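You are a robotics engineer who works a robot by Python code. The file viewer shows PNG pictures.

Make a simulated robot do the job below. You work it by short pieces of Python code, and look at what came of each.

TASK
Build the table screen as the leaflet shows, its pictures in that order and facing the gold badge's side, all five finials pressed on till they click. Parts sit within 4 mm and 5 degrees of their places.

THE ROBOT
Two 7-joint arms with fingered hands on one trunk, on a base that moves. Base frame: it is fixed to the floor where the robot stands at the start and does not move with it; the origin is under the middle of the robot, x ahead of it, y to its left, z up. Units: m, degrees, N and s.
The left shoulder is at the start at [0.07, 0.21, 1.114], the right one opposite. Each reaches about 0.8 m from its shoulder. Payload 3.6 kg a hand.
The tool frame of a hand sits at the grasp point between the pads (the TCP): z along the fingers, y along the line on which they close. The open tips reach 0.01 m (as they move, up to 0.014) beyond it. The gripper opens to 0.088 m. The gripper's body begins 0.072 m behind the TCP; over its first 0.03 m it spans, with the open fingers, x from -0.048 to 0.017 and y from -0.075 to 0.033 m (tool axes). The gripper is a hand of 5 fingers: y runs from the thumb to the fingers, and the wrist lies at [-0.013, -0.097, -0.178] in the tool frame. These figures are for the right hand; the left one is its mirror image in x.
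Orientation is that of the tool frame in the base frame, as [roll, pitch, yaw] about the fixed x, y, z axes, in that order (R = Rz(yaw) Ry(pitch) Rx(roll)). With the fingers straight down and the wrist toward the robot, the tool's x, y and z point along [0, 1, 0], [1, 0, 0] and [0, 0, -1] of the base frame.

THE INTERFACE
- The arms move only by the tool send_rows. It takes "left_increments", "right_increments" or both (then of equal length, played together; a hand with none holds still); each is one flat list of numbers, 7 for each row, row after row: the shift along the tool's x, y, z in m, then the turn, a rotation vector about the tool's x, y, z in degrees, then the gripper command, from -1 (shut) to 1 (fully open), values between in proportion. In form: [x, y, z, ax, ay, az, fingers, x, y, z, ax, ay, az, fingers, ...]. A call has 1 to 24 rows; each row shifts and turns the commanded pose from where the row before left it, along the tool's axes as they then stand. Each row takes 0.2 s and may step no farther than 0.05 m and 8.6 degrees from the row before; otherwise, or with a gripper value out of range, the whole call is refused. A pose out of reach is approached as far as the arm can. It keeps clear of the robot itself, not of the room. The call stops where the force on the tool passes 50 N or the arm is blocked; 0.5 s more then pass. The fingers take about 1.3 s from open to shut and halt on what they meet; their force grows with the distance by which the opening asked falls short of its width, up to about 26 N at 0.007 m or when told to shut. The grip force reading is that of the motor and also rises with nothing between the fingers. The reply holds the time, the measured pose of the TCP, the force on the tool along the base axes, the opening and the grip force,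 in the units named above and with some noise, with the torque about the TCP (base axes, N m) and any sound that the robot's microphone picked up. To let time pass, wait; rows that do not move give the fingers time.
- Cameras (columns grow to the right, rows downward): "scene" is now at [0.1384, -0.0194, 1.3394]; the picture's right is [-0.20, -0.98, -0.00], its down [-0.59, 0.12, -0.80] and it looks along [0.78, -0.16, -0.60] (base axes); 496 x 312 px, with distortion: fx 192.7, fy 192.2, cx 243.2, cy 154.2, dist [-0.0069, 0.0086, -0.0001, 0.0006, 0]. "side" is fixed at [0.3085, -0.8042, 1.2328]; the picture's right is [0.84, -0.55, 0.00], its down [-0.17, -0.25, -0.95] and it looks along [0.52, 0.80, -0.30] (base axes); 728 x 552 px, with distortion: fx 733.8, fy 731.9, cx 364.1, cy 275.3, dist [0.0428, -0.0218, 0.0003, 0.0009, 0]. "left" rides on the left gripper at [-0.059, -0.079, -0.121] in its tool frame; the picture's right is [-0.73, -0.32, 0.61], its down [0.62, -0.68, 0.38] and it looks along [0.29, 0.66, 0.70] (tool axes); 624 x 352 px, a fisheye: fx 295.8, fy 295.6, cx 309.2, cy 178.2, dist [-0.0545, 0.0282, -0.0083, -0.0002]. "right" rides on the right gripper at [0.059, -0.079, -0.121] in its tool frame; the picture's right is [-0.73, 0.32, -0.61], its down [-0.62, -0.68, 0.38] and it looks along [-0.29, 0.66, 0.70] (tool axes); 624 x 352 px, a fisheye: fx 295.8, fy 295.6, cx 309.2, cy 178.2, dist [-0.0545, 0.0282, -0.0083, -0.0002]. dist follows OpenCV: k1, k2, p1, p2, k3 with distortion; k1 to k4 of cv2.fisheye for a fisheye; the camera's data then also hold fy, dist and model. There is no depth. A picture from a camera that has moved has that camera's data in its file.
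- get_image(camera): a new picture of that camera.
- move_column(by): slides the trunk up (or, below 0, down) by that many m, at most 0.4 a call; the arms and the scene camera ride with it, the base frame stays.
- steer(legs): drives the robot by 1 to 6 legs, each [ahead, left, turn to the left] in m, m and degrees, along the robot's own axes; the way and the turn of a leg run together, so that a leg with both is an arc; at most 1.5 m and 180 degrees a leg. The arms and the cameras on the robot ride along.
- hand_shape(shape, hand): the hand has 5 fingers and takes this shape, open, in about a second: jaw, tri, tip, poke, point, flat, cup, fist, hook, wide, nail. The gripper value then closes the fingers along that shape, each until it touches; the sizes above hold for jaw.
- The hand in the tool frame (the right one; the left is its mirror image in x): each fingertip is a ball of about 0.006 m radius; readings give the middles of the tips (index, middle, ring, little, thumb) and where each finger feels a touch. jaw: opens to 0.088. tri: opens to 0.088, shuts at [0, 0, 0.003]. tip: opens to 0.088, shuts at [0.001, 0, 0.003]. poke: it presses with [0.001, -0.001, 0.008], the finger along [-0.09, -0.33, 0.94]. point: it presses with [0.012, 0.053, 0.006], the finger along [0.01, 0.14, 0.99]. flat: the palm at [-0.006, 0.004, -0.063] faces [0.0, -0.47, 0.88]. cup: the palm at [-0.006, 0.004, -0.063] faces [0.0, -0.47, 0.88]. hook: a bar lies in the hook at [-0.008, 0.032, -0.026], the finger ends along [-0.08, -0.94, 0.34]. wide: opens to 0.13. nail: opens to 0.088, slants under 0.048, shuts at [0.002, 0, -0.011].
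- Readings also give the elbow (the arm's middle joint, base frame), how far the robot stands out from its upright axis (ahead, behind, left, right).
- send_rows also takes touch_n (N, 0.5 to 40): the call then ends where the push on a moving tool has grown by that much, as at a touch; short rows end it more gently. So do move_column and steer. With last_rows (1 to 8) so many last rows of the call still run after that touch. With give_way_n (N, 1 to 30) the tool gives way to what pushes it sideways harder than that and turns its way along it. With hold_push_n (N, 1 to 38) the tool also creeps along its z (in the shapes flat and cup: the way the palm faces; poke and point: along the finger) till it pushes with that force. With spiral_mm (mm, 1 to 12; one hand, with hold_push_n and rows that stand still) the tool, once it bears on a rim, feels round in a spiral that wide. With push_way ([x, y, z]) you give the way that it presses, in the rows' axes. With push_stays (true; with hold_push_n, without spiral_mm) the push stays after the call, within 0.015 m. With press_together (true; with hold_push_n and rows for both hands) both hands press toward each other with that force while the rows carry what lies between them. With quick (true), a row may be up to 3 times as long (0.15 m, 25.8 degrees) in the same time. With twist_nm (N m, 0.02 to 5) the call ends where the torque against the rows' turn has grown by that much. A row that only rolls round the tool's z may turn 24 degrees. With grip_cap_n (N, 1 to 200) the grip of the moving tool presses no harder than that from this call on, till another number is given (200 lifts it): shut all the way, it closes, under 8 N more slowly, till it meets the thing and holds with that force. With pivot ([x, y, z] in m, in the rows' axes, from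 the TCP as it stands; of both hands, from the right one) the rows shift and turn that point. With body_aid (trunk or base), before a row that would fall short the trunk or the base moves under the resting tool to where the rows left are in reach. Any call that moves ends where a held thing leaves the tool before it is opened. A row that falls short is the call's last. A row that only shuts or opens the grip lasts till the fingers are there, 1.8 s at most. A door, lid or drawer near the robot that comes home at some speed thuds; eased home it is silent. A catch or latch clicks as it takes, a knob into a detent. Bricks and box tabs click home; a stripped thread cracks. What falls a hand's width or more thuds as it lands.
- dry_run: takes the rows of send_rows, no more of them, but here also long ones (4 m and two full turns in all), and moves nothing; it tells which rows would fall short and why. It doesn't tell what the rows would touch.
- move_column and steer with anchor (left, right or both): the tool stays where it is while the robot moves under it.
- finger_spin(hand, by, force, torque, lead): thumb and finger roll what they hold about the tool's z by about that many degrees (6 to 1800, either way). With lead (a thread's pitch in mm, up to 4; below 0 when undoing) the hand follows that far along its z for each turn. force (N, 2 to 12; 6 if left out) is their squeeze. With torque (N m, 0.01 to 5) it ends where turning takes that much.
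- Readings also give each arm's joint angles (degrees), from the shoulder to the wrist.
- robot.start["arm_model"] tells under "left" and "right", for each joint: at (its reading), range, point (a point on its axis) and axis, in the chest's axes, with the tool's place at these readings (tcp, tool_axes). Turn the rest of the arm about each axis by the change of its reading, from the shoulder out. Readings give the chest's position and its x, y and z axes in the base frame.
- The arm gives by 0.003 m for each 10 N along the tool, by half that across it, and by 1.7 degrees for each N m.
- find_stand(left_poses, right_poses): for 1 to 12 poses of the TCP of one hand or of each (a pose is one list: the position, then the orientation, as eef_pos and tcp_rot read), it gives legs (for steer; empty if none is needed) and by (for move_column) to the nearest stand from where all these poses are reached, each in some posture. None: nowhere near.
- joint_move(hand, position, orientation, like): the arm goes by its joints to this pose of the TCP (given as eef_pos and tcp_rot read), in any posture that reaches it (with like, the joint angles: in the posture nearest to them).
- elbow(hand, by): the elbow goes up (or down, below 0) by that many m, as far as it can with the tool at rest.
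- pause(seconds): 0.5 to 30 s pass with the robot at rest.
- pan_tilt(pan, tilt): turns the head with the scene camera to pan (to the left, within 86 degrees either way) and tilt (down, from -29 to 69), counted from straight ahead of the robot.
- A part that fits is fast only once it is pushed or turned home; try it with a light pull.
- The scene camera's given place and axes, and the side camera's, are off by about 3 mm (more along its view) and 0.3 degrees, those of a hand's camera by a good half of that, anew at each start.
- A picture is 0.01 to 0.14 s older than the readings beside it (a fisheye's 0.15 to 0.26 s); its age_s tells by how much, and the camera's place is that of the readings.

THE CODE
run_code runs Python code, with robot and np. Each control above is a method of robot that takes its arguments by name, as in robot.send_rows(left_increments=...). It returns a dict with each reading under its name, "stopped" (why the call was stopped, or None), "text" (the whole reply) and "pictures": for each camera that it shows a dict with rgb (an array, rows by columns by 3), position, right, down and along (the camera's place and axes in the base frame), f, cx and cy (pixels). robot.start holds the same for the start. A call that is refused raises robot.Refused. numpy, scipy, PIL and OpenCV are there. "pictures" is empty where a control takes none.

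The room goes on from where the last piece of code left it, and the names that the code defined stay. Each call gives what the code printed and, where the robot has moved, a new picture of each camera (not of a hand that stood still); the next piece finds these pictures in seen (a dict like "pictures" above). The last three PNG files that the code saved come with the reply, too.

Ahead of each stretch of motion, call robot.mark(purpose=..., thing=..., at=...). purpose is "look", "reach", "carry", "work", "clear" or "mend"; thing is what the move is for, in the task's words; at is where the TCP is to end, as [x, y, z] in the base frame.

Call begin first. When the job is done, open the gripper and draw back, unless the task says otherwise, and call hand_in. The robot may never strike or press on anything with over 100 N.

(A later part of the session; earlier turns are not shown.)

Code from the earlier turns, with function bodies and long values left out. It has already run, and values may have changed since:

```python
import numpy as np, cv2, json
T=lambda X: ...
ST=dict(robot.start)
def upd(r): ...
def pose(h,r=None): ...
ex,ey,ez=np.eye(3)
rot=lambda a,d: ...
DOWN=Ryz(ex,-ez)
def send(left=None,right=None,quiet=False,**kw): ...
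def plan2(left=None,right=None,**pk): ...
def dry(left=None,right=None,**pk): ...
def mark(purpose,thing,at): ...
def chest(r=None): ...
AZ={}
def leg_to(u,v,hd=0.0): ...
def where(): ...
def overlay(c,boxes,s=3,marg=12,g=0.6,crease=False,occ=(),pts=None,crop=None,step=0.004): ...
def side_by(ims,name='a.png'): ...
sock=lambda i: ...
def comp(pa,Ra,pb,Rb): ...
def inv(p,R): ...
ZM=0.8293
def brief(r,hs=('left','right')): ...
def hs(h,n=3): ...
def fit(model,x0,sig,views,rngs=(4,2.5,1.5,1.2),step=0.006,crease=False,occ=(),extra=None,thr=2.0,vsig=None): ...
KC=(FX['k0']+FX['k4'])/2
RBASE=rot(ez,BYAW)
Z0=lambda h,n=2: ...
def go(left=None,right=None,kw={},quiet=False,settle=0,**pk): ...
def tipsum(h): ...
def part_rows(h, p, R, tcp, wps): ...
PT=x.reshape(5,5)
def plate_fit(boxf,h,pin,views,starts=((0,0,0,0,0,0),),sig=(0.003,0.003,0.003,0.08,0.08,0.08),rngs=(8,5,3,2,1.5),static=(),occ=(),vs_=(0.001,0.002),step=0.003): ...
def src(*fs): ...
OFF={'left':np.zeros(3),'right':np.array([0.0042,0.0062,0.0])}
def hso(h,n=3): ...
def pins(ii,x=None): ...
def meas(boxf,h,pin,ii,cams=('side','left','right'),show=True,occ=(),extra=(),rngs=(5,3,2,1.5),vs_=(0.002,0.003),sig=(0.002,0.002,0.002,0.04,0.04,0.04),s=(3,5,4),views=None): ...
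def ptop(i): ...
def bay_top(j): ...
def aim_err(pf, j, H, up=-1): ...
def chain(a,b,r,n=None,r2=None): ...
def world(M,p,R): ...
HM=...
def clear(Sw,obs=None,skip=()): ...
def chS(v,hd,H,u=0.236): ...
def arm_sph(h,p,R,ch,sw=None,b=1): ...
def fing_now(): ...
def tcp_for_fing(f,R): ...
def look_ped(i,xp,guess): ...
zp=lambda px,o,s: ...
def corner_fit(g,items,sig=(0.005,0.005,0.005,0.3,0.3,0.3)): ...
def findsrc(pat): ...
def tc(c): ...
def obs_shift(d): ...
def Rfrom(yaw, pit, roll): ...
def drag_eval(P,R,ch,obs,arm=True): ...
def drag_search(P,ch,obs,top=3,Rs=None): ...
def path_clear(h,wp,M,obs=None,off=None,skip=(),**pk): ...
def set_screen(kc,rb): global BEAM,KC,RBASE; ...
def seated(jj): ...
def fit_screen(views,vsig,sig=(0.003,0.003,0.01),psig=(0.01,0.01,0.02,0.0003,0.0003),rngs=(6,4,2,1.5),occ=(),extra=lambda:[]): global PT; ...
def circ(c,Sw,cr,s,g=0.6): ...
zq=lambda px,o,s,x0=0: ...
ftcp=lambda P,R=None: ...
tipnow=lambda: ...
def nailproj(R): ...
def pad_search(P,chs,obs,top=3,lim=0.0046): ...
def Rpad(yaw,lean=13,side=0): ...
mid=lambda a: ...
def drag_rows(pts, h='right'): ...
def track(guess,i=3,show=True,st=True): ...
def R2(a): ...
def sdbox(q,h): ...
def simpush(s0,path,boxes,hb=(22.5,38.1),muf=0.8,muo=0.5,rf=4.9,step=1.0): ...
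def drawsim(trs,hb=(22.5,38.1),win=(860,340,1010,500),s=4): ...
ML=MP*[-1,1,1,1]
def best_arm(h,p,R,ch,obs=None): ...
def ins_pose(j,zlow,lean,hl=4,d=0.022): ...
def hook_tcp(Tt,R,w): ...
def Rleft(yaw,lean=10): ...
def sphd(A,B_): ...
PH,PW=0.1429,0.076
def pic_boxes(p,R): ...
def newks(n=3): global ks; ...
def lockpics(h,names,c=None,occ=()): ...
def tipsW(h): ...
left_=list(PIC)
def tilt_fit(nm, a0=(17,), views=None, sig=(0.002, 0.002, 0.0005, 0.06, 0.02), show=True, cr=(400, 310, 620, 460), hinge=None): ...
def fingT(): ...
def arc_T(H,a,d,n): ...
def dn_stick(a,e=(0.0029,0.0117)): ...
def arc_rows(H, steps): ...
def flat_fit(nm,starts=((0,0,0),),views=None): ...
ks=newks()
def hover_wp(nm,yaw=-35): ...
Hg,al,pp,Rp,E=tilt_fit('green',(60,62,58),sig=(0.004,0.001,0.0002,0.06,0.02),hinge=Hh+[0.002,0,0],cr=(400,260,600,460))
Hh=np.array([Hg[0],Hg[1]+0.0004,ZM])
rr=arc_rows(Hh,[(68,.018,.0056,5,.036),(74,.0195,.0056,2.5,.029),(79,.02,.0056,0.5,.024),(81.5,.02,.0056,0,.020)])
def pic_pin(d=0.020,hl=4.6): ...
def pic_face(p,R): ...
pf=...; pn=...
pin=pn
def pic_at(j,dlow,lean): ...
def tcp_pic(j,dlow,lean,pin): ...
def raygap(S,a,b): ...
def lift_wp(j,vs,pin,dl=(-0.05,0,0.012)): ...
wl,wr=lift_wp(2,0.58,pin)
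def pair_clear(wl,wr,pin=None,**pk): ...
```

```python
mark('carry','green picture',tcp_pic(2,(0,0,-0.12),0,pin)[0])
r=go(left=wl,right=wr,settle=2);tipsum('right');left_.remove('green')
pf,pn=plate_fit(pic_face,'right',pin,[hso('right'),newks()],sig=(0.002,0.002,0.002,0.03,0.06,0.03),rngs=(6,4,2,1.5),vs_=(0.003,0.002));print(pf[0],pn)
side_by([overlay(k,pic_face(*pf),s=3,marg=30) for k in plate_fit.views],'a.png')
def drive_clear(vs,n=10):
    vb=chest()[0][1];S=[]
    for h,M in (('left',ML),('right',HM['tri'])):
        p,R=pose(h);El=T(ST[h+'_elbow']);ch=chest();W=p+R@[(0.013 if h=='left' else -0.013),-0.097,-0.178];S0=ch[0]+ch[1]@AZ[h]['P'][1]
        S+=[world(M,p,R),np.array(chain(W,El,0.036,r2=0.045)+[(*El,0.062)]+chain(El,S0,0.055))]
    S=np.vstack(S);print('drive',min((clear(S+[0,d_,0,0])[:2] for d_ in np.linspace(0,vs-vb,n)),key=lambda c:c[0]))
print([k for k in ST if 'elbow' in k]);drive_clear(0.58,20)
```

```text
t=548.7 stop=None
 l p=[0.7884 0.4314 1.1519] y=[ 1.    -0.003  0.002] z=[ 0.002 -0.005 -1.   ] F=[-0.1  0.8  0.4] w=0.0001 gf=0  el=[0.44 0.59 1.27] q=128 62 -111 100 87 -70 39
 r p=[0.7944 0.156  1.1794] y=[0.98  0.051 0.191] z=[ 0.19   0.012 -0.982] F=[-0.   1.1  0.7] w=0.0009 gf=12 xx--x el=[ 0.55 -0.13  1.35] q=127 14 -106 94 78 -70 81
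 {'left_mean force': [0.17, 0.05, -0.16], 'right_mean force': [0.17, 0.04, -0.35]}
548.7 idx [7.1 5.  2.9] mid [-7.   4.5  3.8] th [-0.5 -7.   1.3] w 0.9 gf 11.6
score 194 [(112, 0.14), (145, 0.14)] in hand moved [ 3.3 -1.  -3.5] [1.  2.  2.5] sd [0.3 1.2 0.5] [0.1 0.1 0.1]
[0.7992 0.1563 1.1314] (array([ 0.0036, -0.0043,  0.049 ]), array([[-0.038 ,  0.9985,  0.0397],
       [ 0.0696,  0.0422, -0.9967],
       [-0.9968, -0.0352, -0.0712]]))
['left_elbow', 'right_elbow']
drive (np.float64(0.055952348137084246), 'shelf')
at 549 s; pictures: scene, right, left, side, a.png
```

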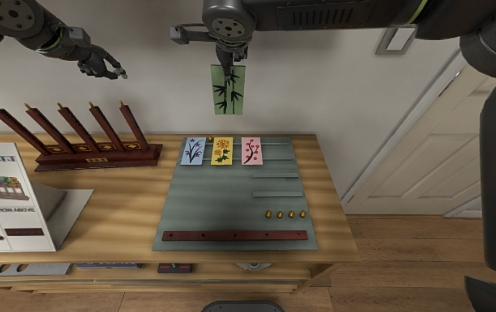

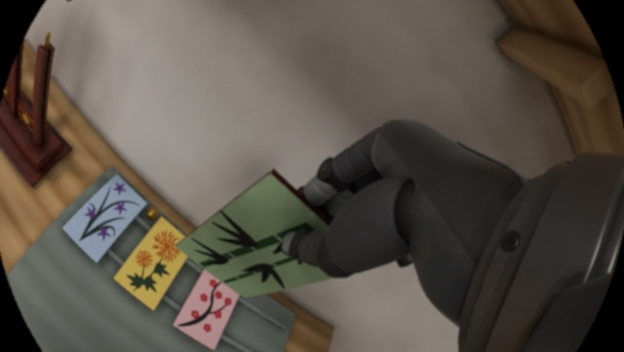

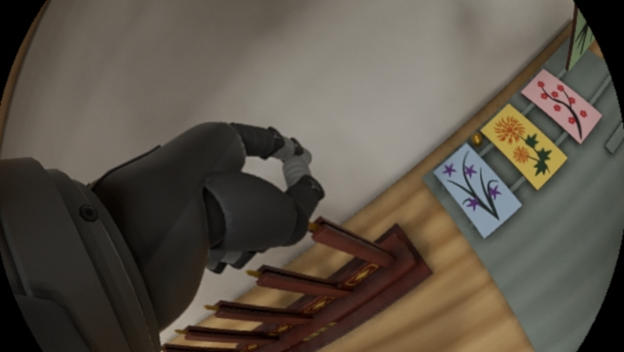

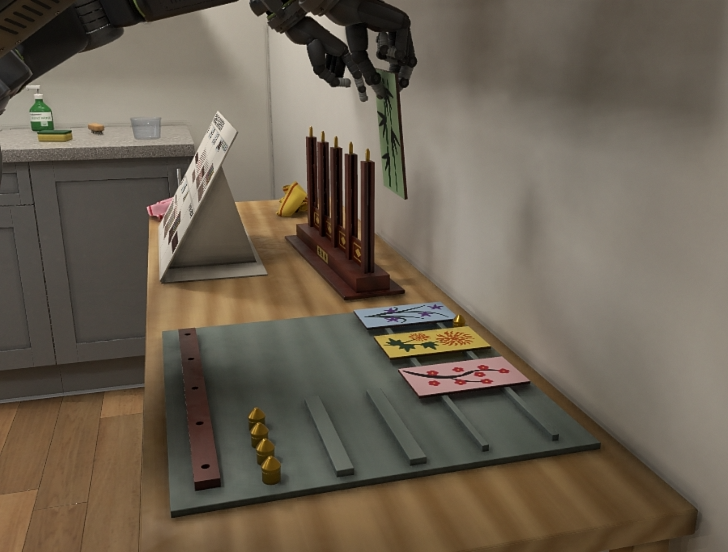

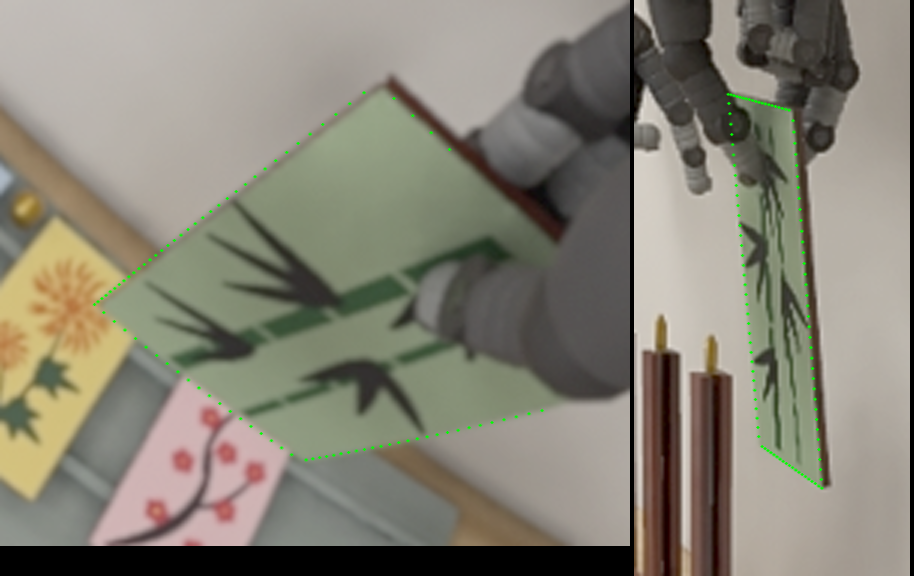

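```python
pin=pn
r=upd(robot.steer(legs=[leg_to(0.236,0.58,0)]));brief(r);where();tipsum('right')
pf,pn=plate_fit(pic_face,'right',pin,[hso('right')],sig=(0.002,0.002,0.002,0.03,0.06,0.03),rngs=(6,4,2,1.5),vs_=(0.00001,0.00001))
pf,pn=meas(pic_face,'right',pn,[0,1,2,3,4],cams=('side','right'),s=(3,5),vs_=(0.004,0.004),rngs=(7,5,3,2,1.5))
aim_err(pf,2,PH,1);print(pn)
```

```text
t=551.5 stop=None
 l p=[0.7866 0.8832 1.1527] y=[ 1.    -0.002  0.003] z=[ 0.003 -0.009 -1.   ] F=[ 0.6 -0.1  0.1] w=0.0001 gf=0  el=[0.44 1.04 1.27] q=129 62 -111 100 87 -70 39
 r p=[0.7917 0.6074 1.1793] y=[0.98  0.054 0.191] z=[ 0.19   0.012 -0.982] F=[-0.8  0.4 -0.4] w=0.0007 gf=12 xx--x el=[0.55 0.31 1.35] q=127 15 -106 94 78 -70 81
robot [0.2317 0.5734] hd -0.2 chest [0.2354 0.5773 1.175 ] [0.613, 0.267, 0.545, 0.321]
551.5 idx [7.1 5.  2.9] mid [-7.5  3.8  2.6] th [-0.5 -7.   1.3] w 0.7 gf 12.1
score 76 [(112, 0.2)] in hand moved [-1.4  0.8  0.8] [-0.2 -1.1  0.5] sd [0.7 0.2 0.4] [0.3 0.1 0.1]
score 1884 [(1096, 0.24), (1711, 0.18)] in hand moved [ 0.1 -0.2 -0.3] [ 0. -0.  0.] sd [0.2 0.2 0.1] [0.1 0.1 0.1]
  off right [ 1.5 -5.4  0.6]
lower edge err mm [-54.2  -6.9  14.2] deg [ 1.3 -7.3 -2.9]
(array([ 0.0023, -0.0036,  0.0495]), array([[-0.0193,  0.9986,  0.0491],
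       [ 0.0669,  0.0503, -0.9965],
       [-0.9976, -0.016 , -0.0678]]))
at 552 s; pictures: scene, right, left, side, a.png
```

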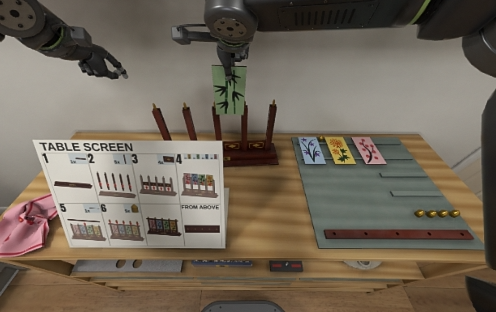

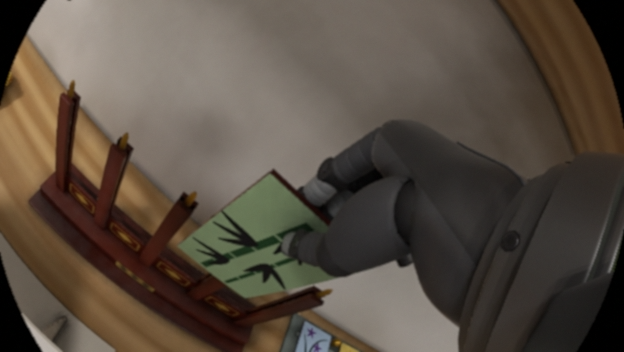

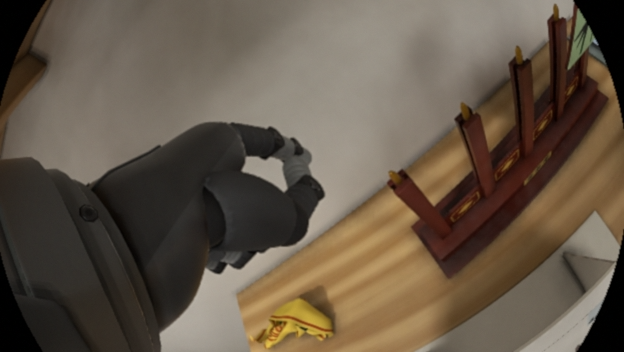

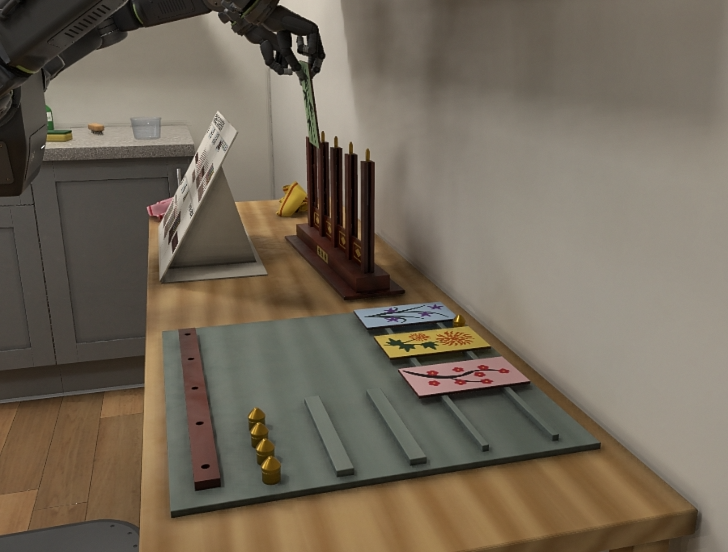

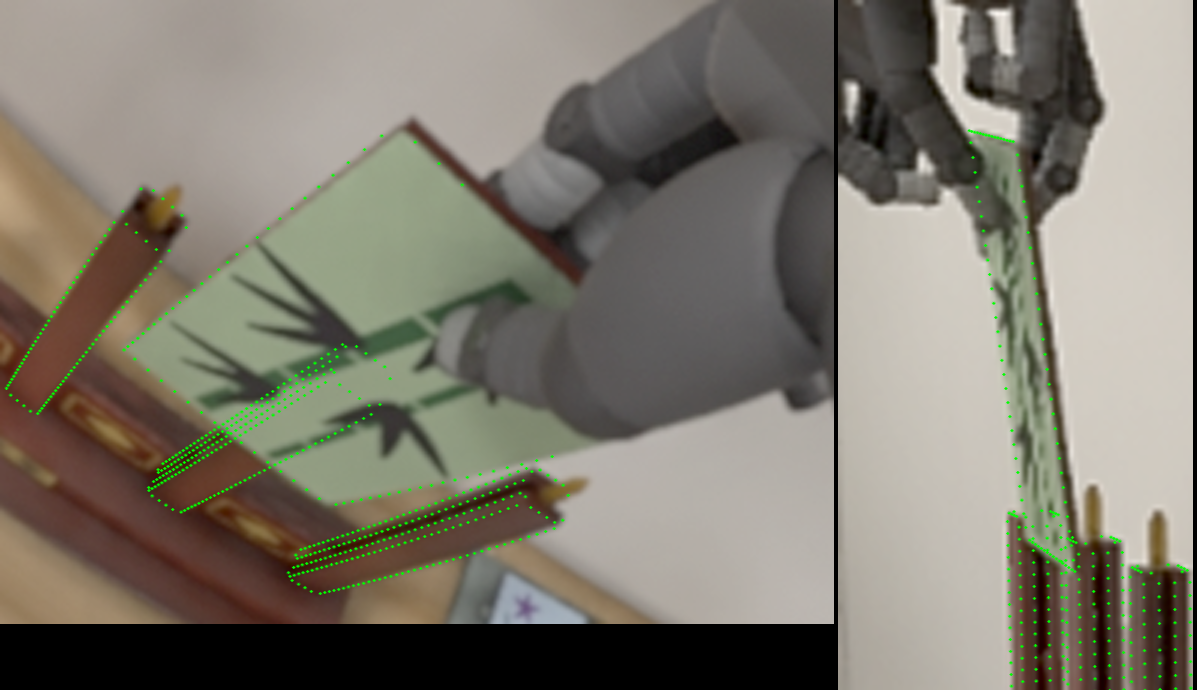

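```python
pin=pn;PT_old=PT.copy();KC_old,RB_old=KC.copy(),RBASE.copy()
cl_=hs('left');cr_=hso('right');newks()
b=fit_screen([ks,cr_,cl_],[(0.00005,0.00003),(0.002,0.003),(0.006,0.004)],sig=(0.001,0.001,0.004),rngs=(8,5,3,2,1.5),extra=lambda:pic_face(*pf),occ=pins(range(5)))
fv=fit.views
side_by([overlay(fv[1],b,s=3.2,crop=(20,70,350,352)),overlay(fv[2],b,s=3.2,crop=(370,0,624,290))],'a.png')
print(np.array([(RB_old.T@(ptop(i)-sock(i)))[:2]*1000 for i in range(5)]).round(1).tolist(),np.diff([(RBASE.T@ptop(i))[1] for i in range(5)])*1000,PT.round(4),PT_old.round(4))
```

```text
[(1555, 0.19), (1127, 0.22), (1124, 0.16)] KC [0.8599 0.6607 0.8556] yaw 3.09 sd [0.0001 0.0003 0.0006] views [[0.0, 0.0, 0.0], [-0.9, 0.1, 0.5], [3.7, -2.6, 1.7]]
tops [[-0.5, 0.9], [-0.2, 0.4], [-0.4, 0.1], [-0.6, -0.3], [-0.7, -1.1]]
[[-0.5, 0.9], [-0.2, 0.4], [-0.4, 0.1], [-0.6, -0.3], [-0.7, -1.1]] [-88.4566 -88.2694 -88.4539 -88.7556] [[-0.0029 -0.0013 -0.0149 -0.0002  0.0003]
 [-0.0008  0.0005 -0.0187 -0.0003  0.0003]
 [-0.0009 -0.0021 -0.0186 -0.     -0.    ]
 [ 0.0002 -0.0025  0.001  -0.0001 -0.0003]
 [ 0.004  -0.003  -0.0161 -0.0002 -0.0003]] [[-0.0048  0.0017 -0.0175 -0.0004  0.0004]
 [-0.0008  0.0024 -0.0148 -0.0002  0.0003]
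 [-0.0009  0.0019 -0.0366 -0.0001 -0.0002]
 [ 0.0038 -0.0003 -0.0105  0.      0.    ]
 [ 0.0062 -0.001  -0.017   0.     -0.0003]]
at 552 s; pictures: a.png
```

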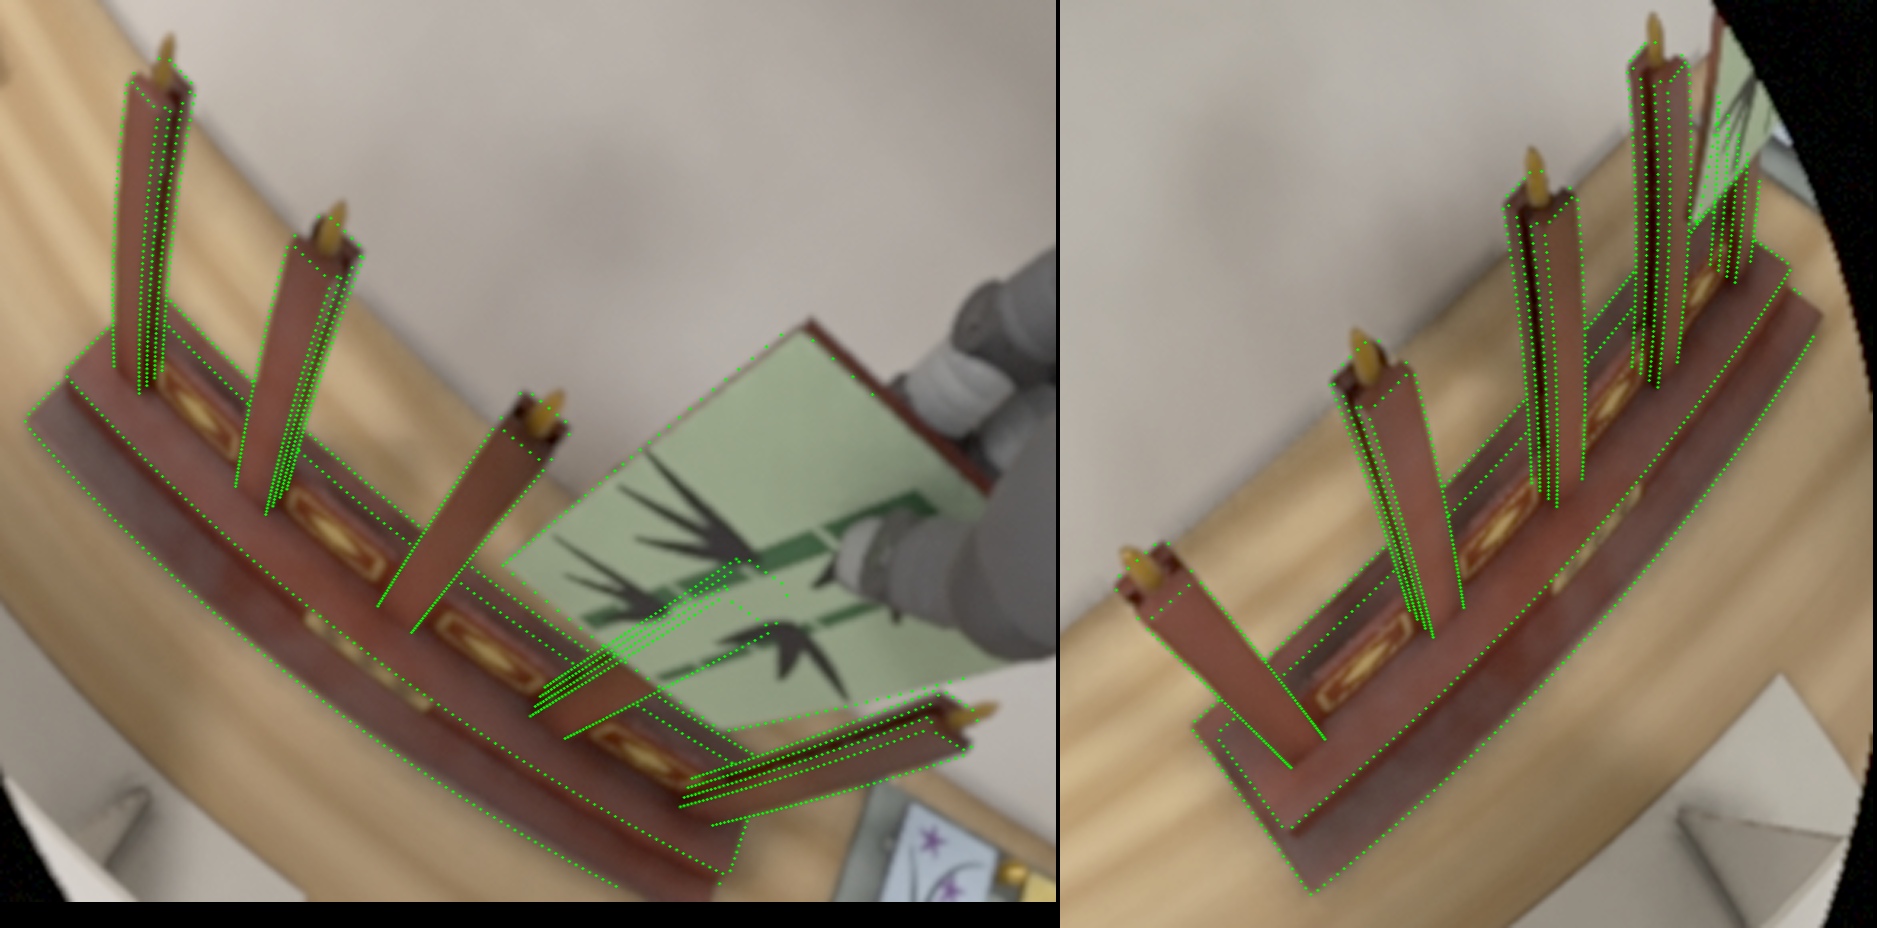

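```python
pf,pn=meas(pic_face,'right',pin,[0,1,2,3,4],cams=('side','right'),s=(3,5),show=False);pin=pn
pb,_=aim_err(pf,2,PH,1)
def Rpic(lean): return RBASE@rot(ey,-lean)@np.stack([ez,ey,-ex],1)
def pic_rows(pf,j,w): 
    pb=pf[0]-pf[1][:,0]*PH/2
    return part_rows('right',pb,pf[1],(pose('right')[0]+OFF['right'],pose('right')[1]),[(bay_top(j)+RBASE@np.array(d_,float),Rpic(l_),n) for d_,l_,n in w])
rr=pic_rows(pf,2,[((-0.028,0,0.012),6.5,2),((-0.006,0,0.009),6,2),((0,0,0.006),6,1)])
r=send(right=rr+Z0('right',2))
pf,pn=meas(pic_face,'right',pin,[0,1,2,3,4],cams=('side','right'),s=(4,8));pin=pn;aim_err(pf,2,PH,1)
```

```text
score 1770 [(1090, 0.22), (1695, 0.24)] in hand moved [ 0.  -0.1 -0.2] [ 0.  -0.  -0.1] sd [0.2 0.2 0.1] [0.1 0.1 0.1]
  off right [ 1.8 -5.4  0.1]
lower edge err mm [-53.8  -7.2  13.9] deg [ 1.3 -7.3 -2.8]
t=553.0 stop=None
 r p=[0.8492 0.6181 1.1716] y=[0.981 0.104 0.167] z=[ 0.169 -0.009 -0.986] F=[ 0.5  0.3 -0.4] w=0.0003 gf=12 xx--x el=[0.57 0.35 1.33] q=121 8 -105 77 79 -67 67
 {'right_mean force': [0.0, 0.29, -0.43]}
score 1717 [(1184, 0.24), (1699, 0.28)] in hand moved [ 0.3 -0.2  2.2] [1.6 0.9 0.2] sd [0.2 0.2 0.1] [0.2 0.1 0.1]
  off right [0.5 1.8 1.3]
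lower edge err mm [-2.   6.5  4.6] deg [ 0.8 -4.2 -0. ]
at 553 s; pictures: scene, right, side, a.png
```

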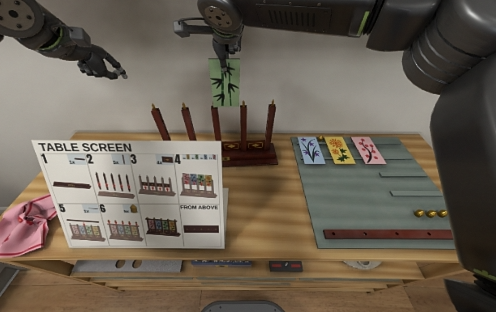

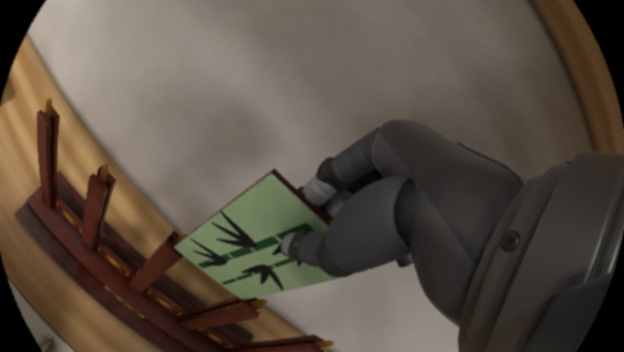

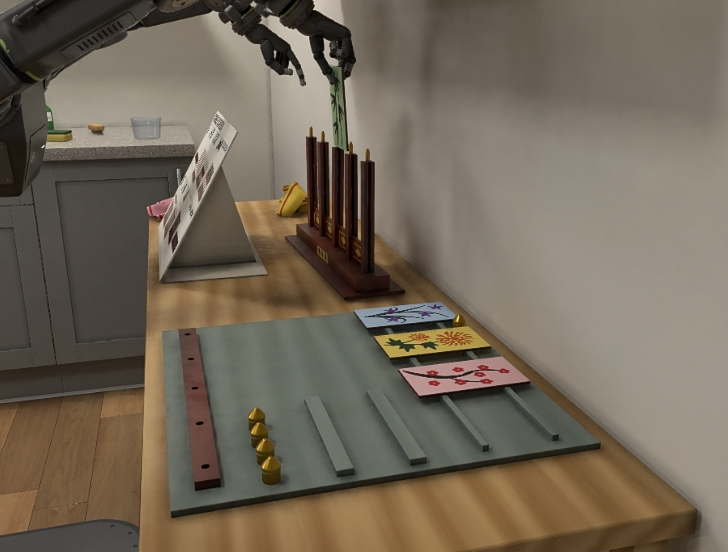

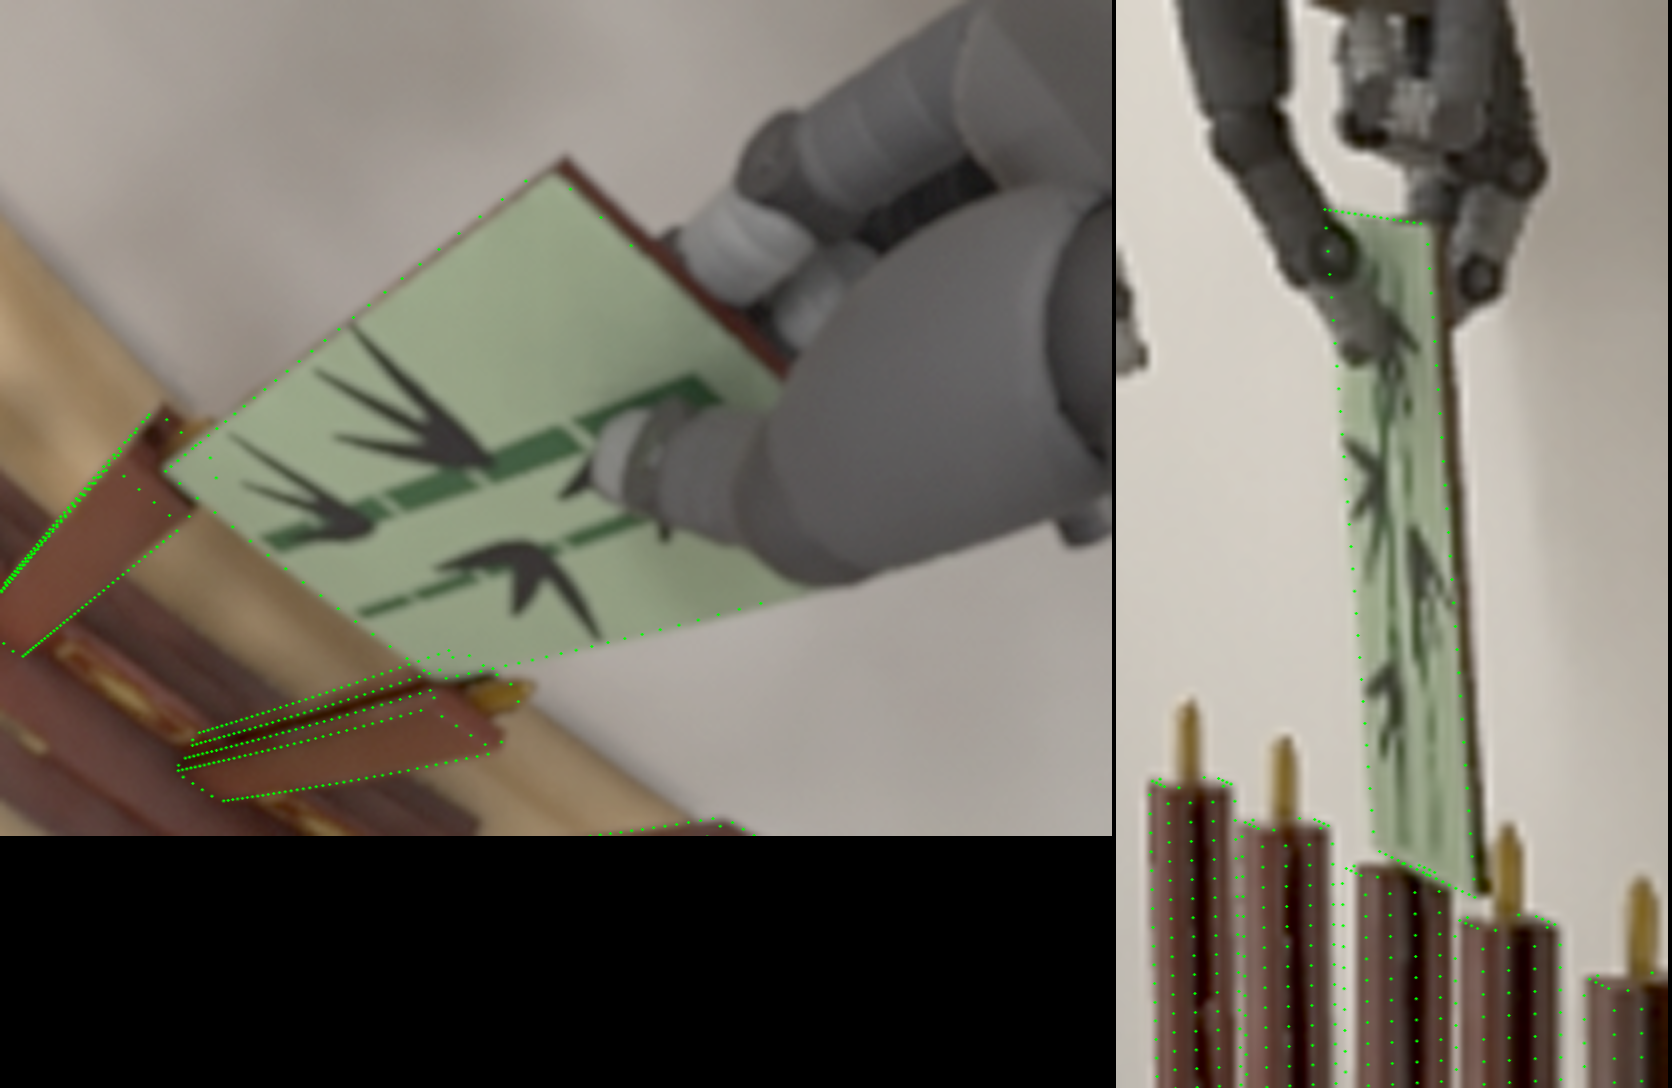

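```python
rr=pic_rows(pf,2,[((-0.004,0.003,0.0055),5,1),((-0.003,0,0.0055),5,1),((0,0,0.005),5,1)])
r=send(right=rr+Z0('right',2))
pf,pn=meas(pic_face,'right',pin,[0,1,2,3,4],cams=('side','right'),s=(4,8));pin=pn;aim_err(pf,2,PH,1)
```

```text
t=554.1 stop=None
 r p=[0.8507 0.6145 1.1721] y=[0.978 0.106 0.182] z=[ 0.185 -0.019 -0.983] F=[-0.3  0.6  0.1] w=0.0003 gf=12 xx--x el=[0.57 0.34 1.33] q=121 9 -106 78 78 -67 68
 {'right_mean force': [0.28, -0.05, -0.05]}
score 1844 [(1148, 0.21), (1695, 0.24)] in hand moved [ 0.3  0.4 -1.2] [-1.6 -0.1  0.3] sd [0.2 0.1 0.1] [0.1 0.1 0.1]
  off right [0.7 1.6 0.8]
lower edge err mm [3.8 1.4 6.2] deg [ 0.1 -6.8 -0.2]
at 554 s; pictures: scene, right, side, a.png
```

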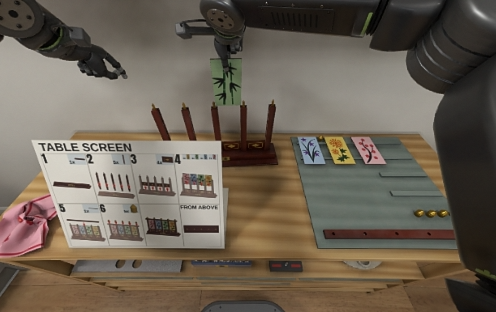

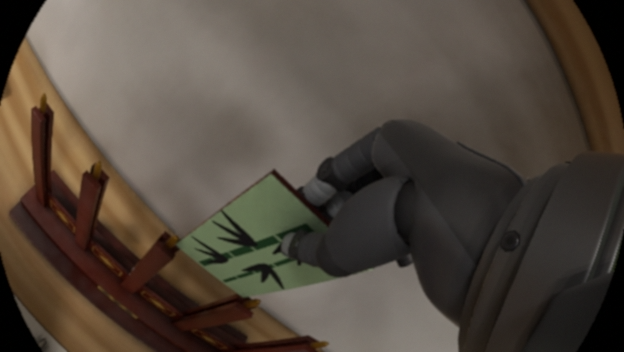

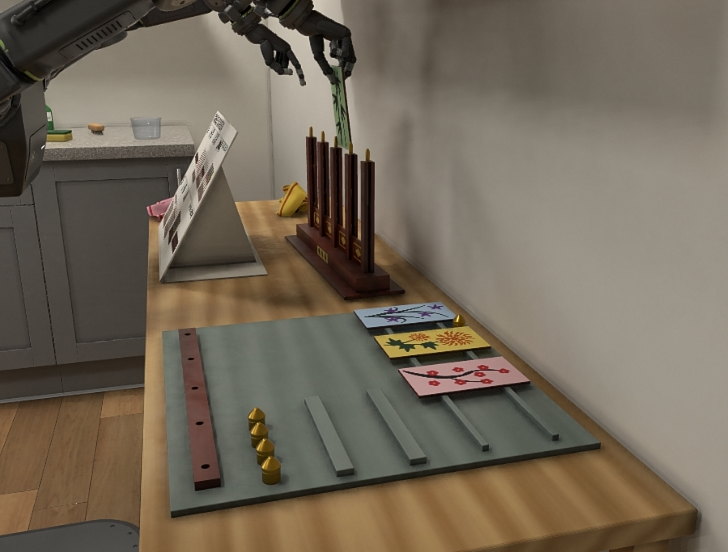

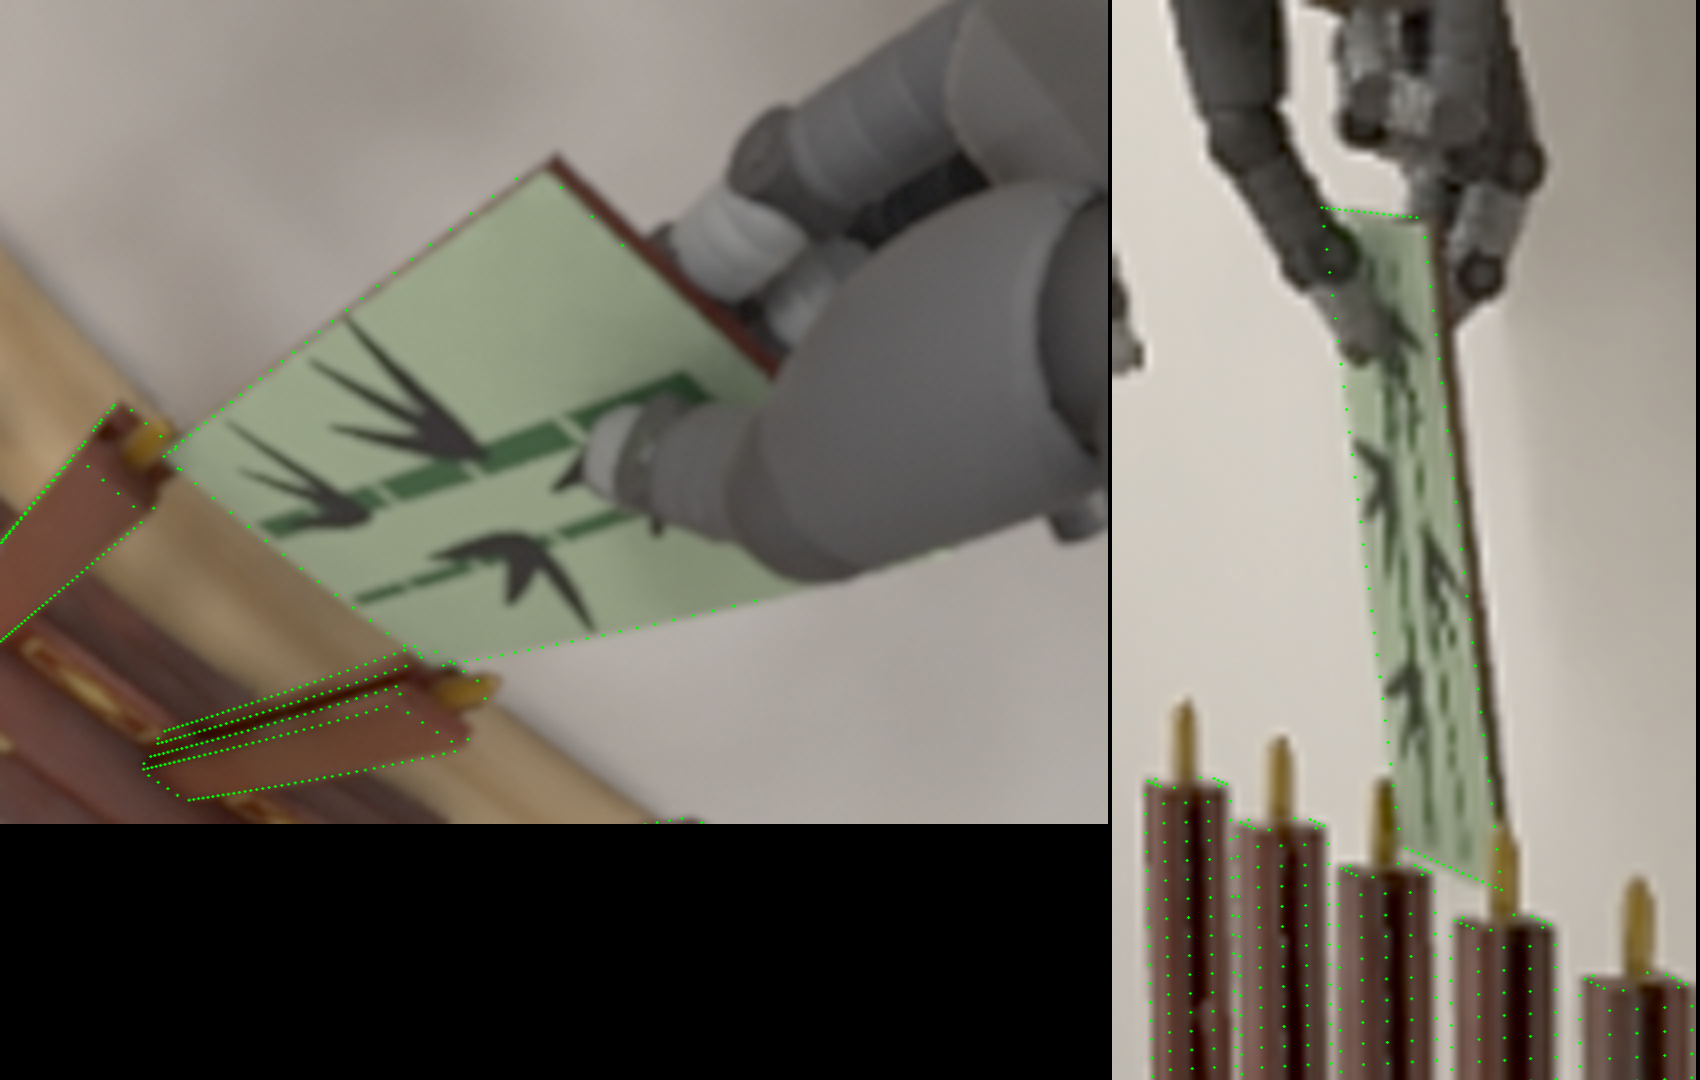

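```python
rr=pic_rows(pf,2,[((0,0,0.004),5.5,1),((0,0,0.0025),5.5,1)])
r=send(right=rr+Z0('right',2))
pf,pn=meas(pic_face,'right',pin,[0,1,2,3,4],cams=('side','right'),s=(4,8));pin=pn;aim_err(pf,2,PH,1)
```

```text
t=555.1 stop=None
 r p=[0.8485 0.6133 1.1686] y=[0.981 0.109 0.163] z=[ 0.166 -0.019 -0.986] F=[-0.7  0.1 -1. ] w=0.0003 gf=12 xx--x el=[0.57 0.34 1.33] q=122 9 -107 78 80 -66 67
 {'right_mean force': [-0.05, -0.18, -0.69]}
score 1899 [(1201, 0.21), (1702, 0.24)] in hand moved [ 0.2 -0.2 -0.3] [-0.1  0.1 -0. ] sd [0.2 0.1 0.1] [0.1 0.1 0.1]
  off right [1.5 0.8 0.3]
lower edge err mm [-0.1 -0.2  2.2] deg [ 0.2 -5.8 -0.2]
at 555 s; pictures: scene, right, side, a.png
```

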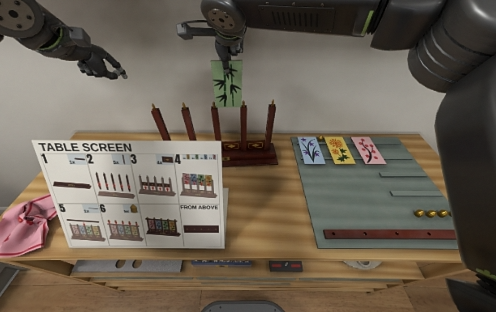

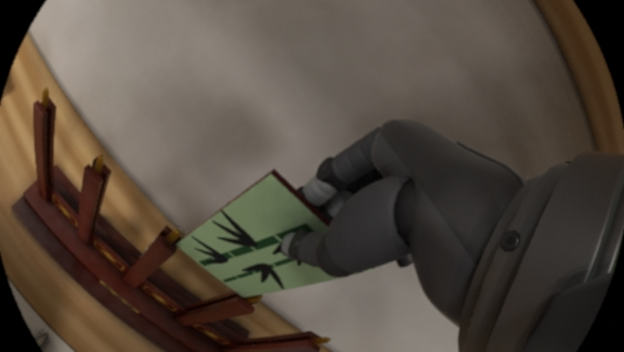

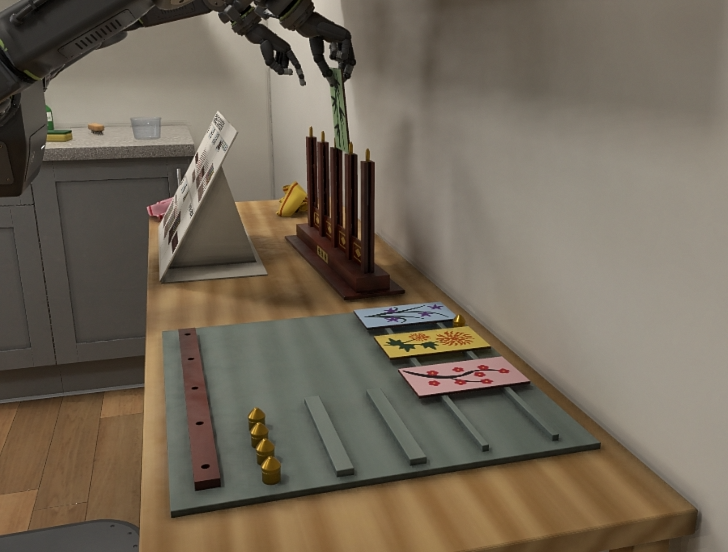

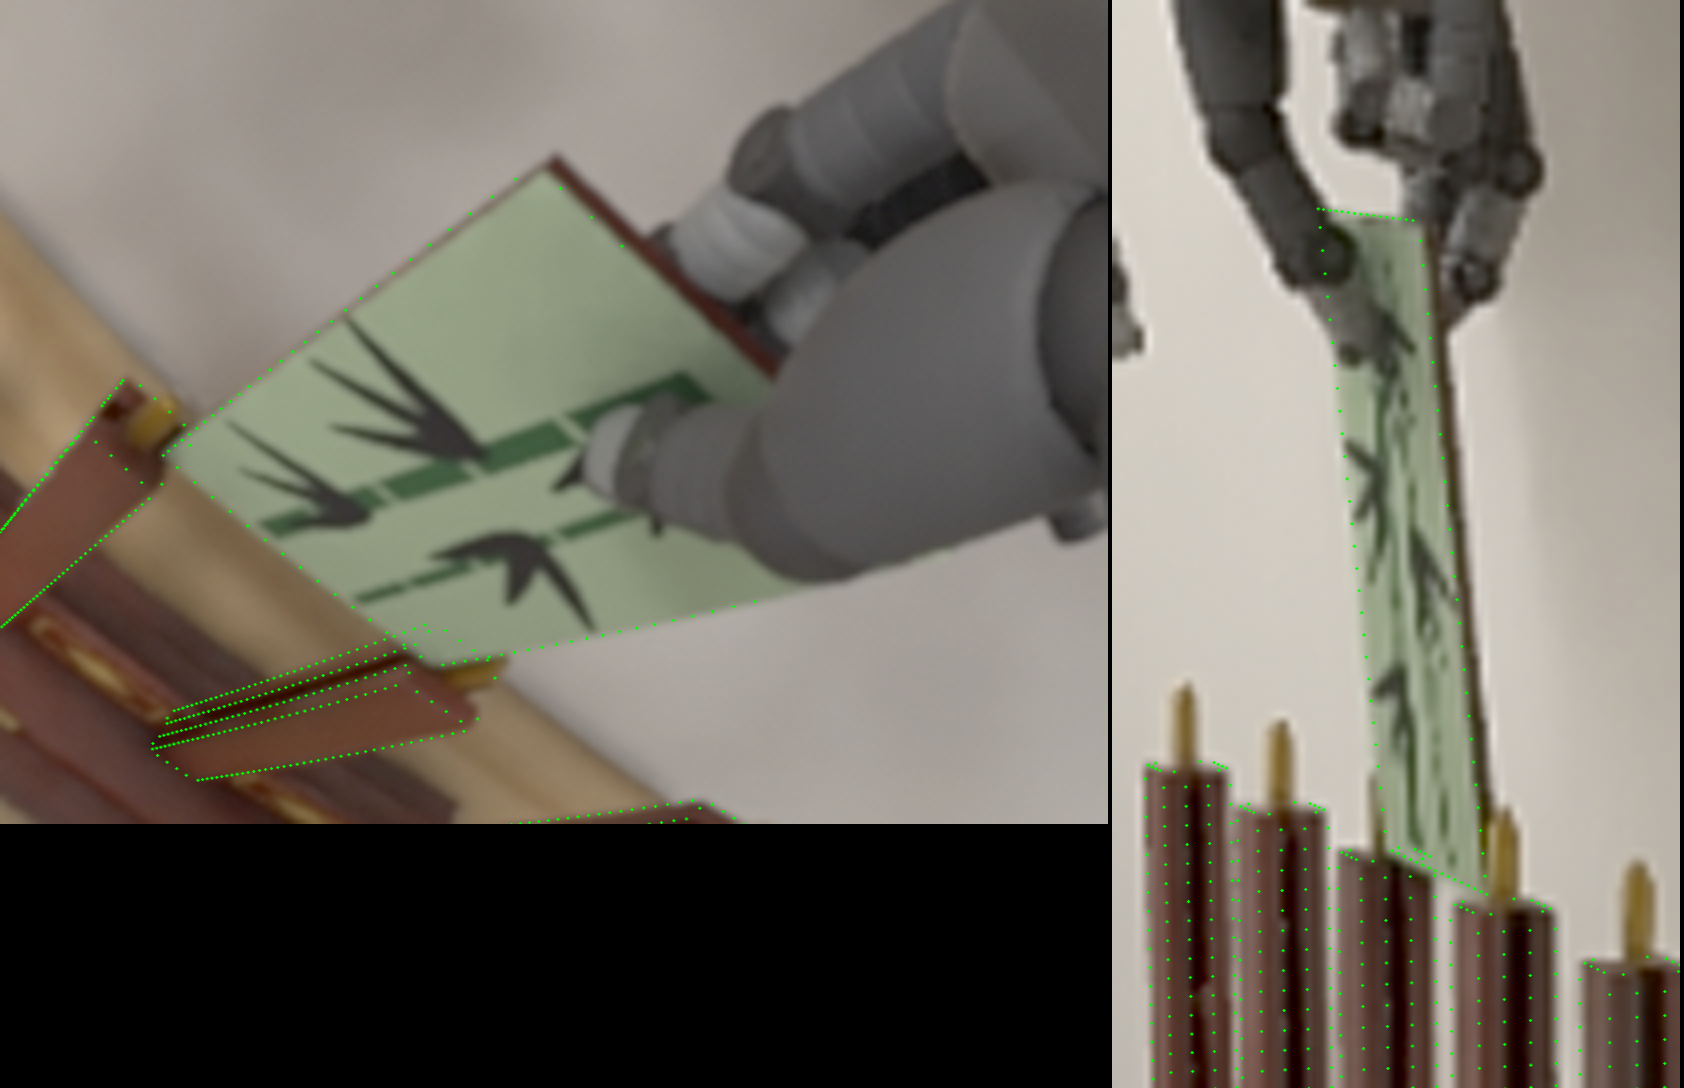

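```python
rr=pic_rows(pf,2,[((0,0,-0.003),5.5,3),((0.0003,0,-0.012),5,3)])
r=send(right=rr+Z0('right',2),touch_n=2)
pf,pn=meas(pic_face,'right',pin,[0,1,2,3,4],cams=('side','right'),s=(4,8));pin=pn;aim_err(pf,2,PH,1)
```

```text
t=556.9 stop=None
 r p=[0.85   0.6128 1.1556] y=[0.983 0.114 0.143] z=[ 0.146 -0.02  -0.989] F=[-0.1  0.2 -0.6] w=0.0003 gf=12 xx--x el=[0.57 0.35 1.32] q=120 9 -107 77 80 -66 66
 {'right_mean force': [-0.5, 0.32, -0.61]}
score 1882 [(1200, 0.19), (1676, 0.24)] in hand moved [-0.3  0.5  0.8] [ 0.2 -0.1  0.1] sd [0.2 0.1 0.1] [0.2 0.1 0.1]
  off right [1.9 1.9 0. ]
lower edge err mm [  0.1  -0.1 -11.9] deg [ 0.1 -4.6  0.2]
at 557 s; pictures: scene, right, side, a.png
```

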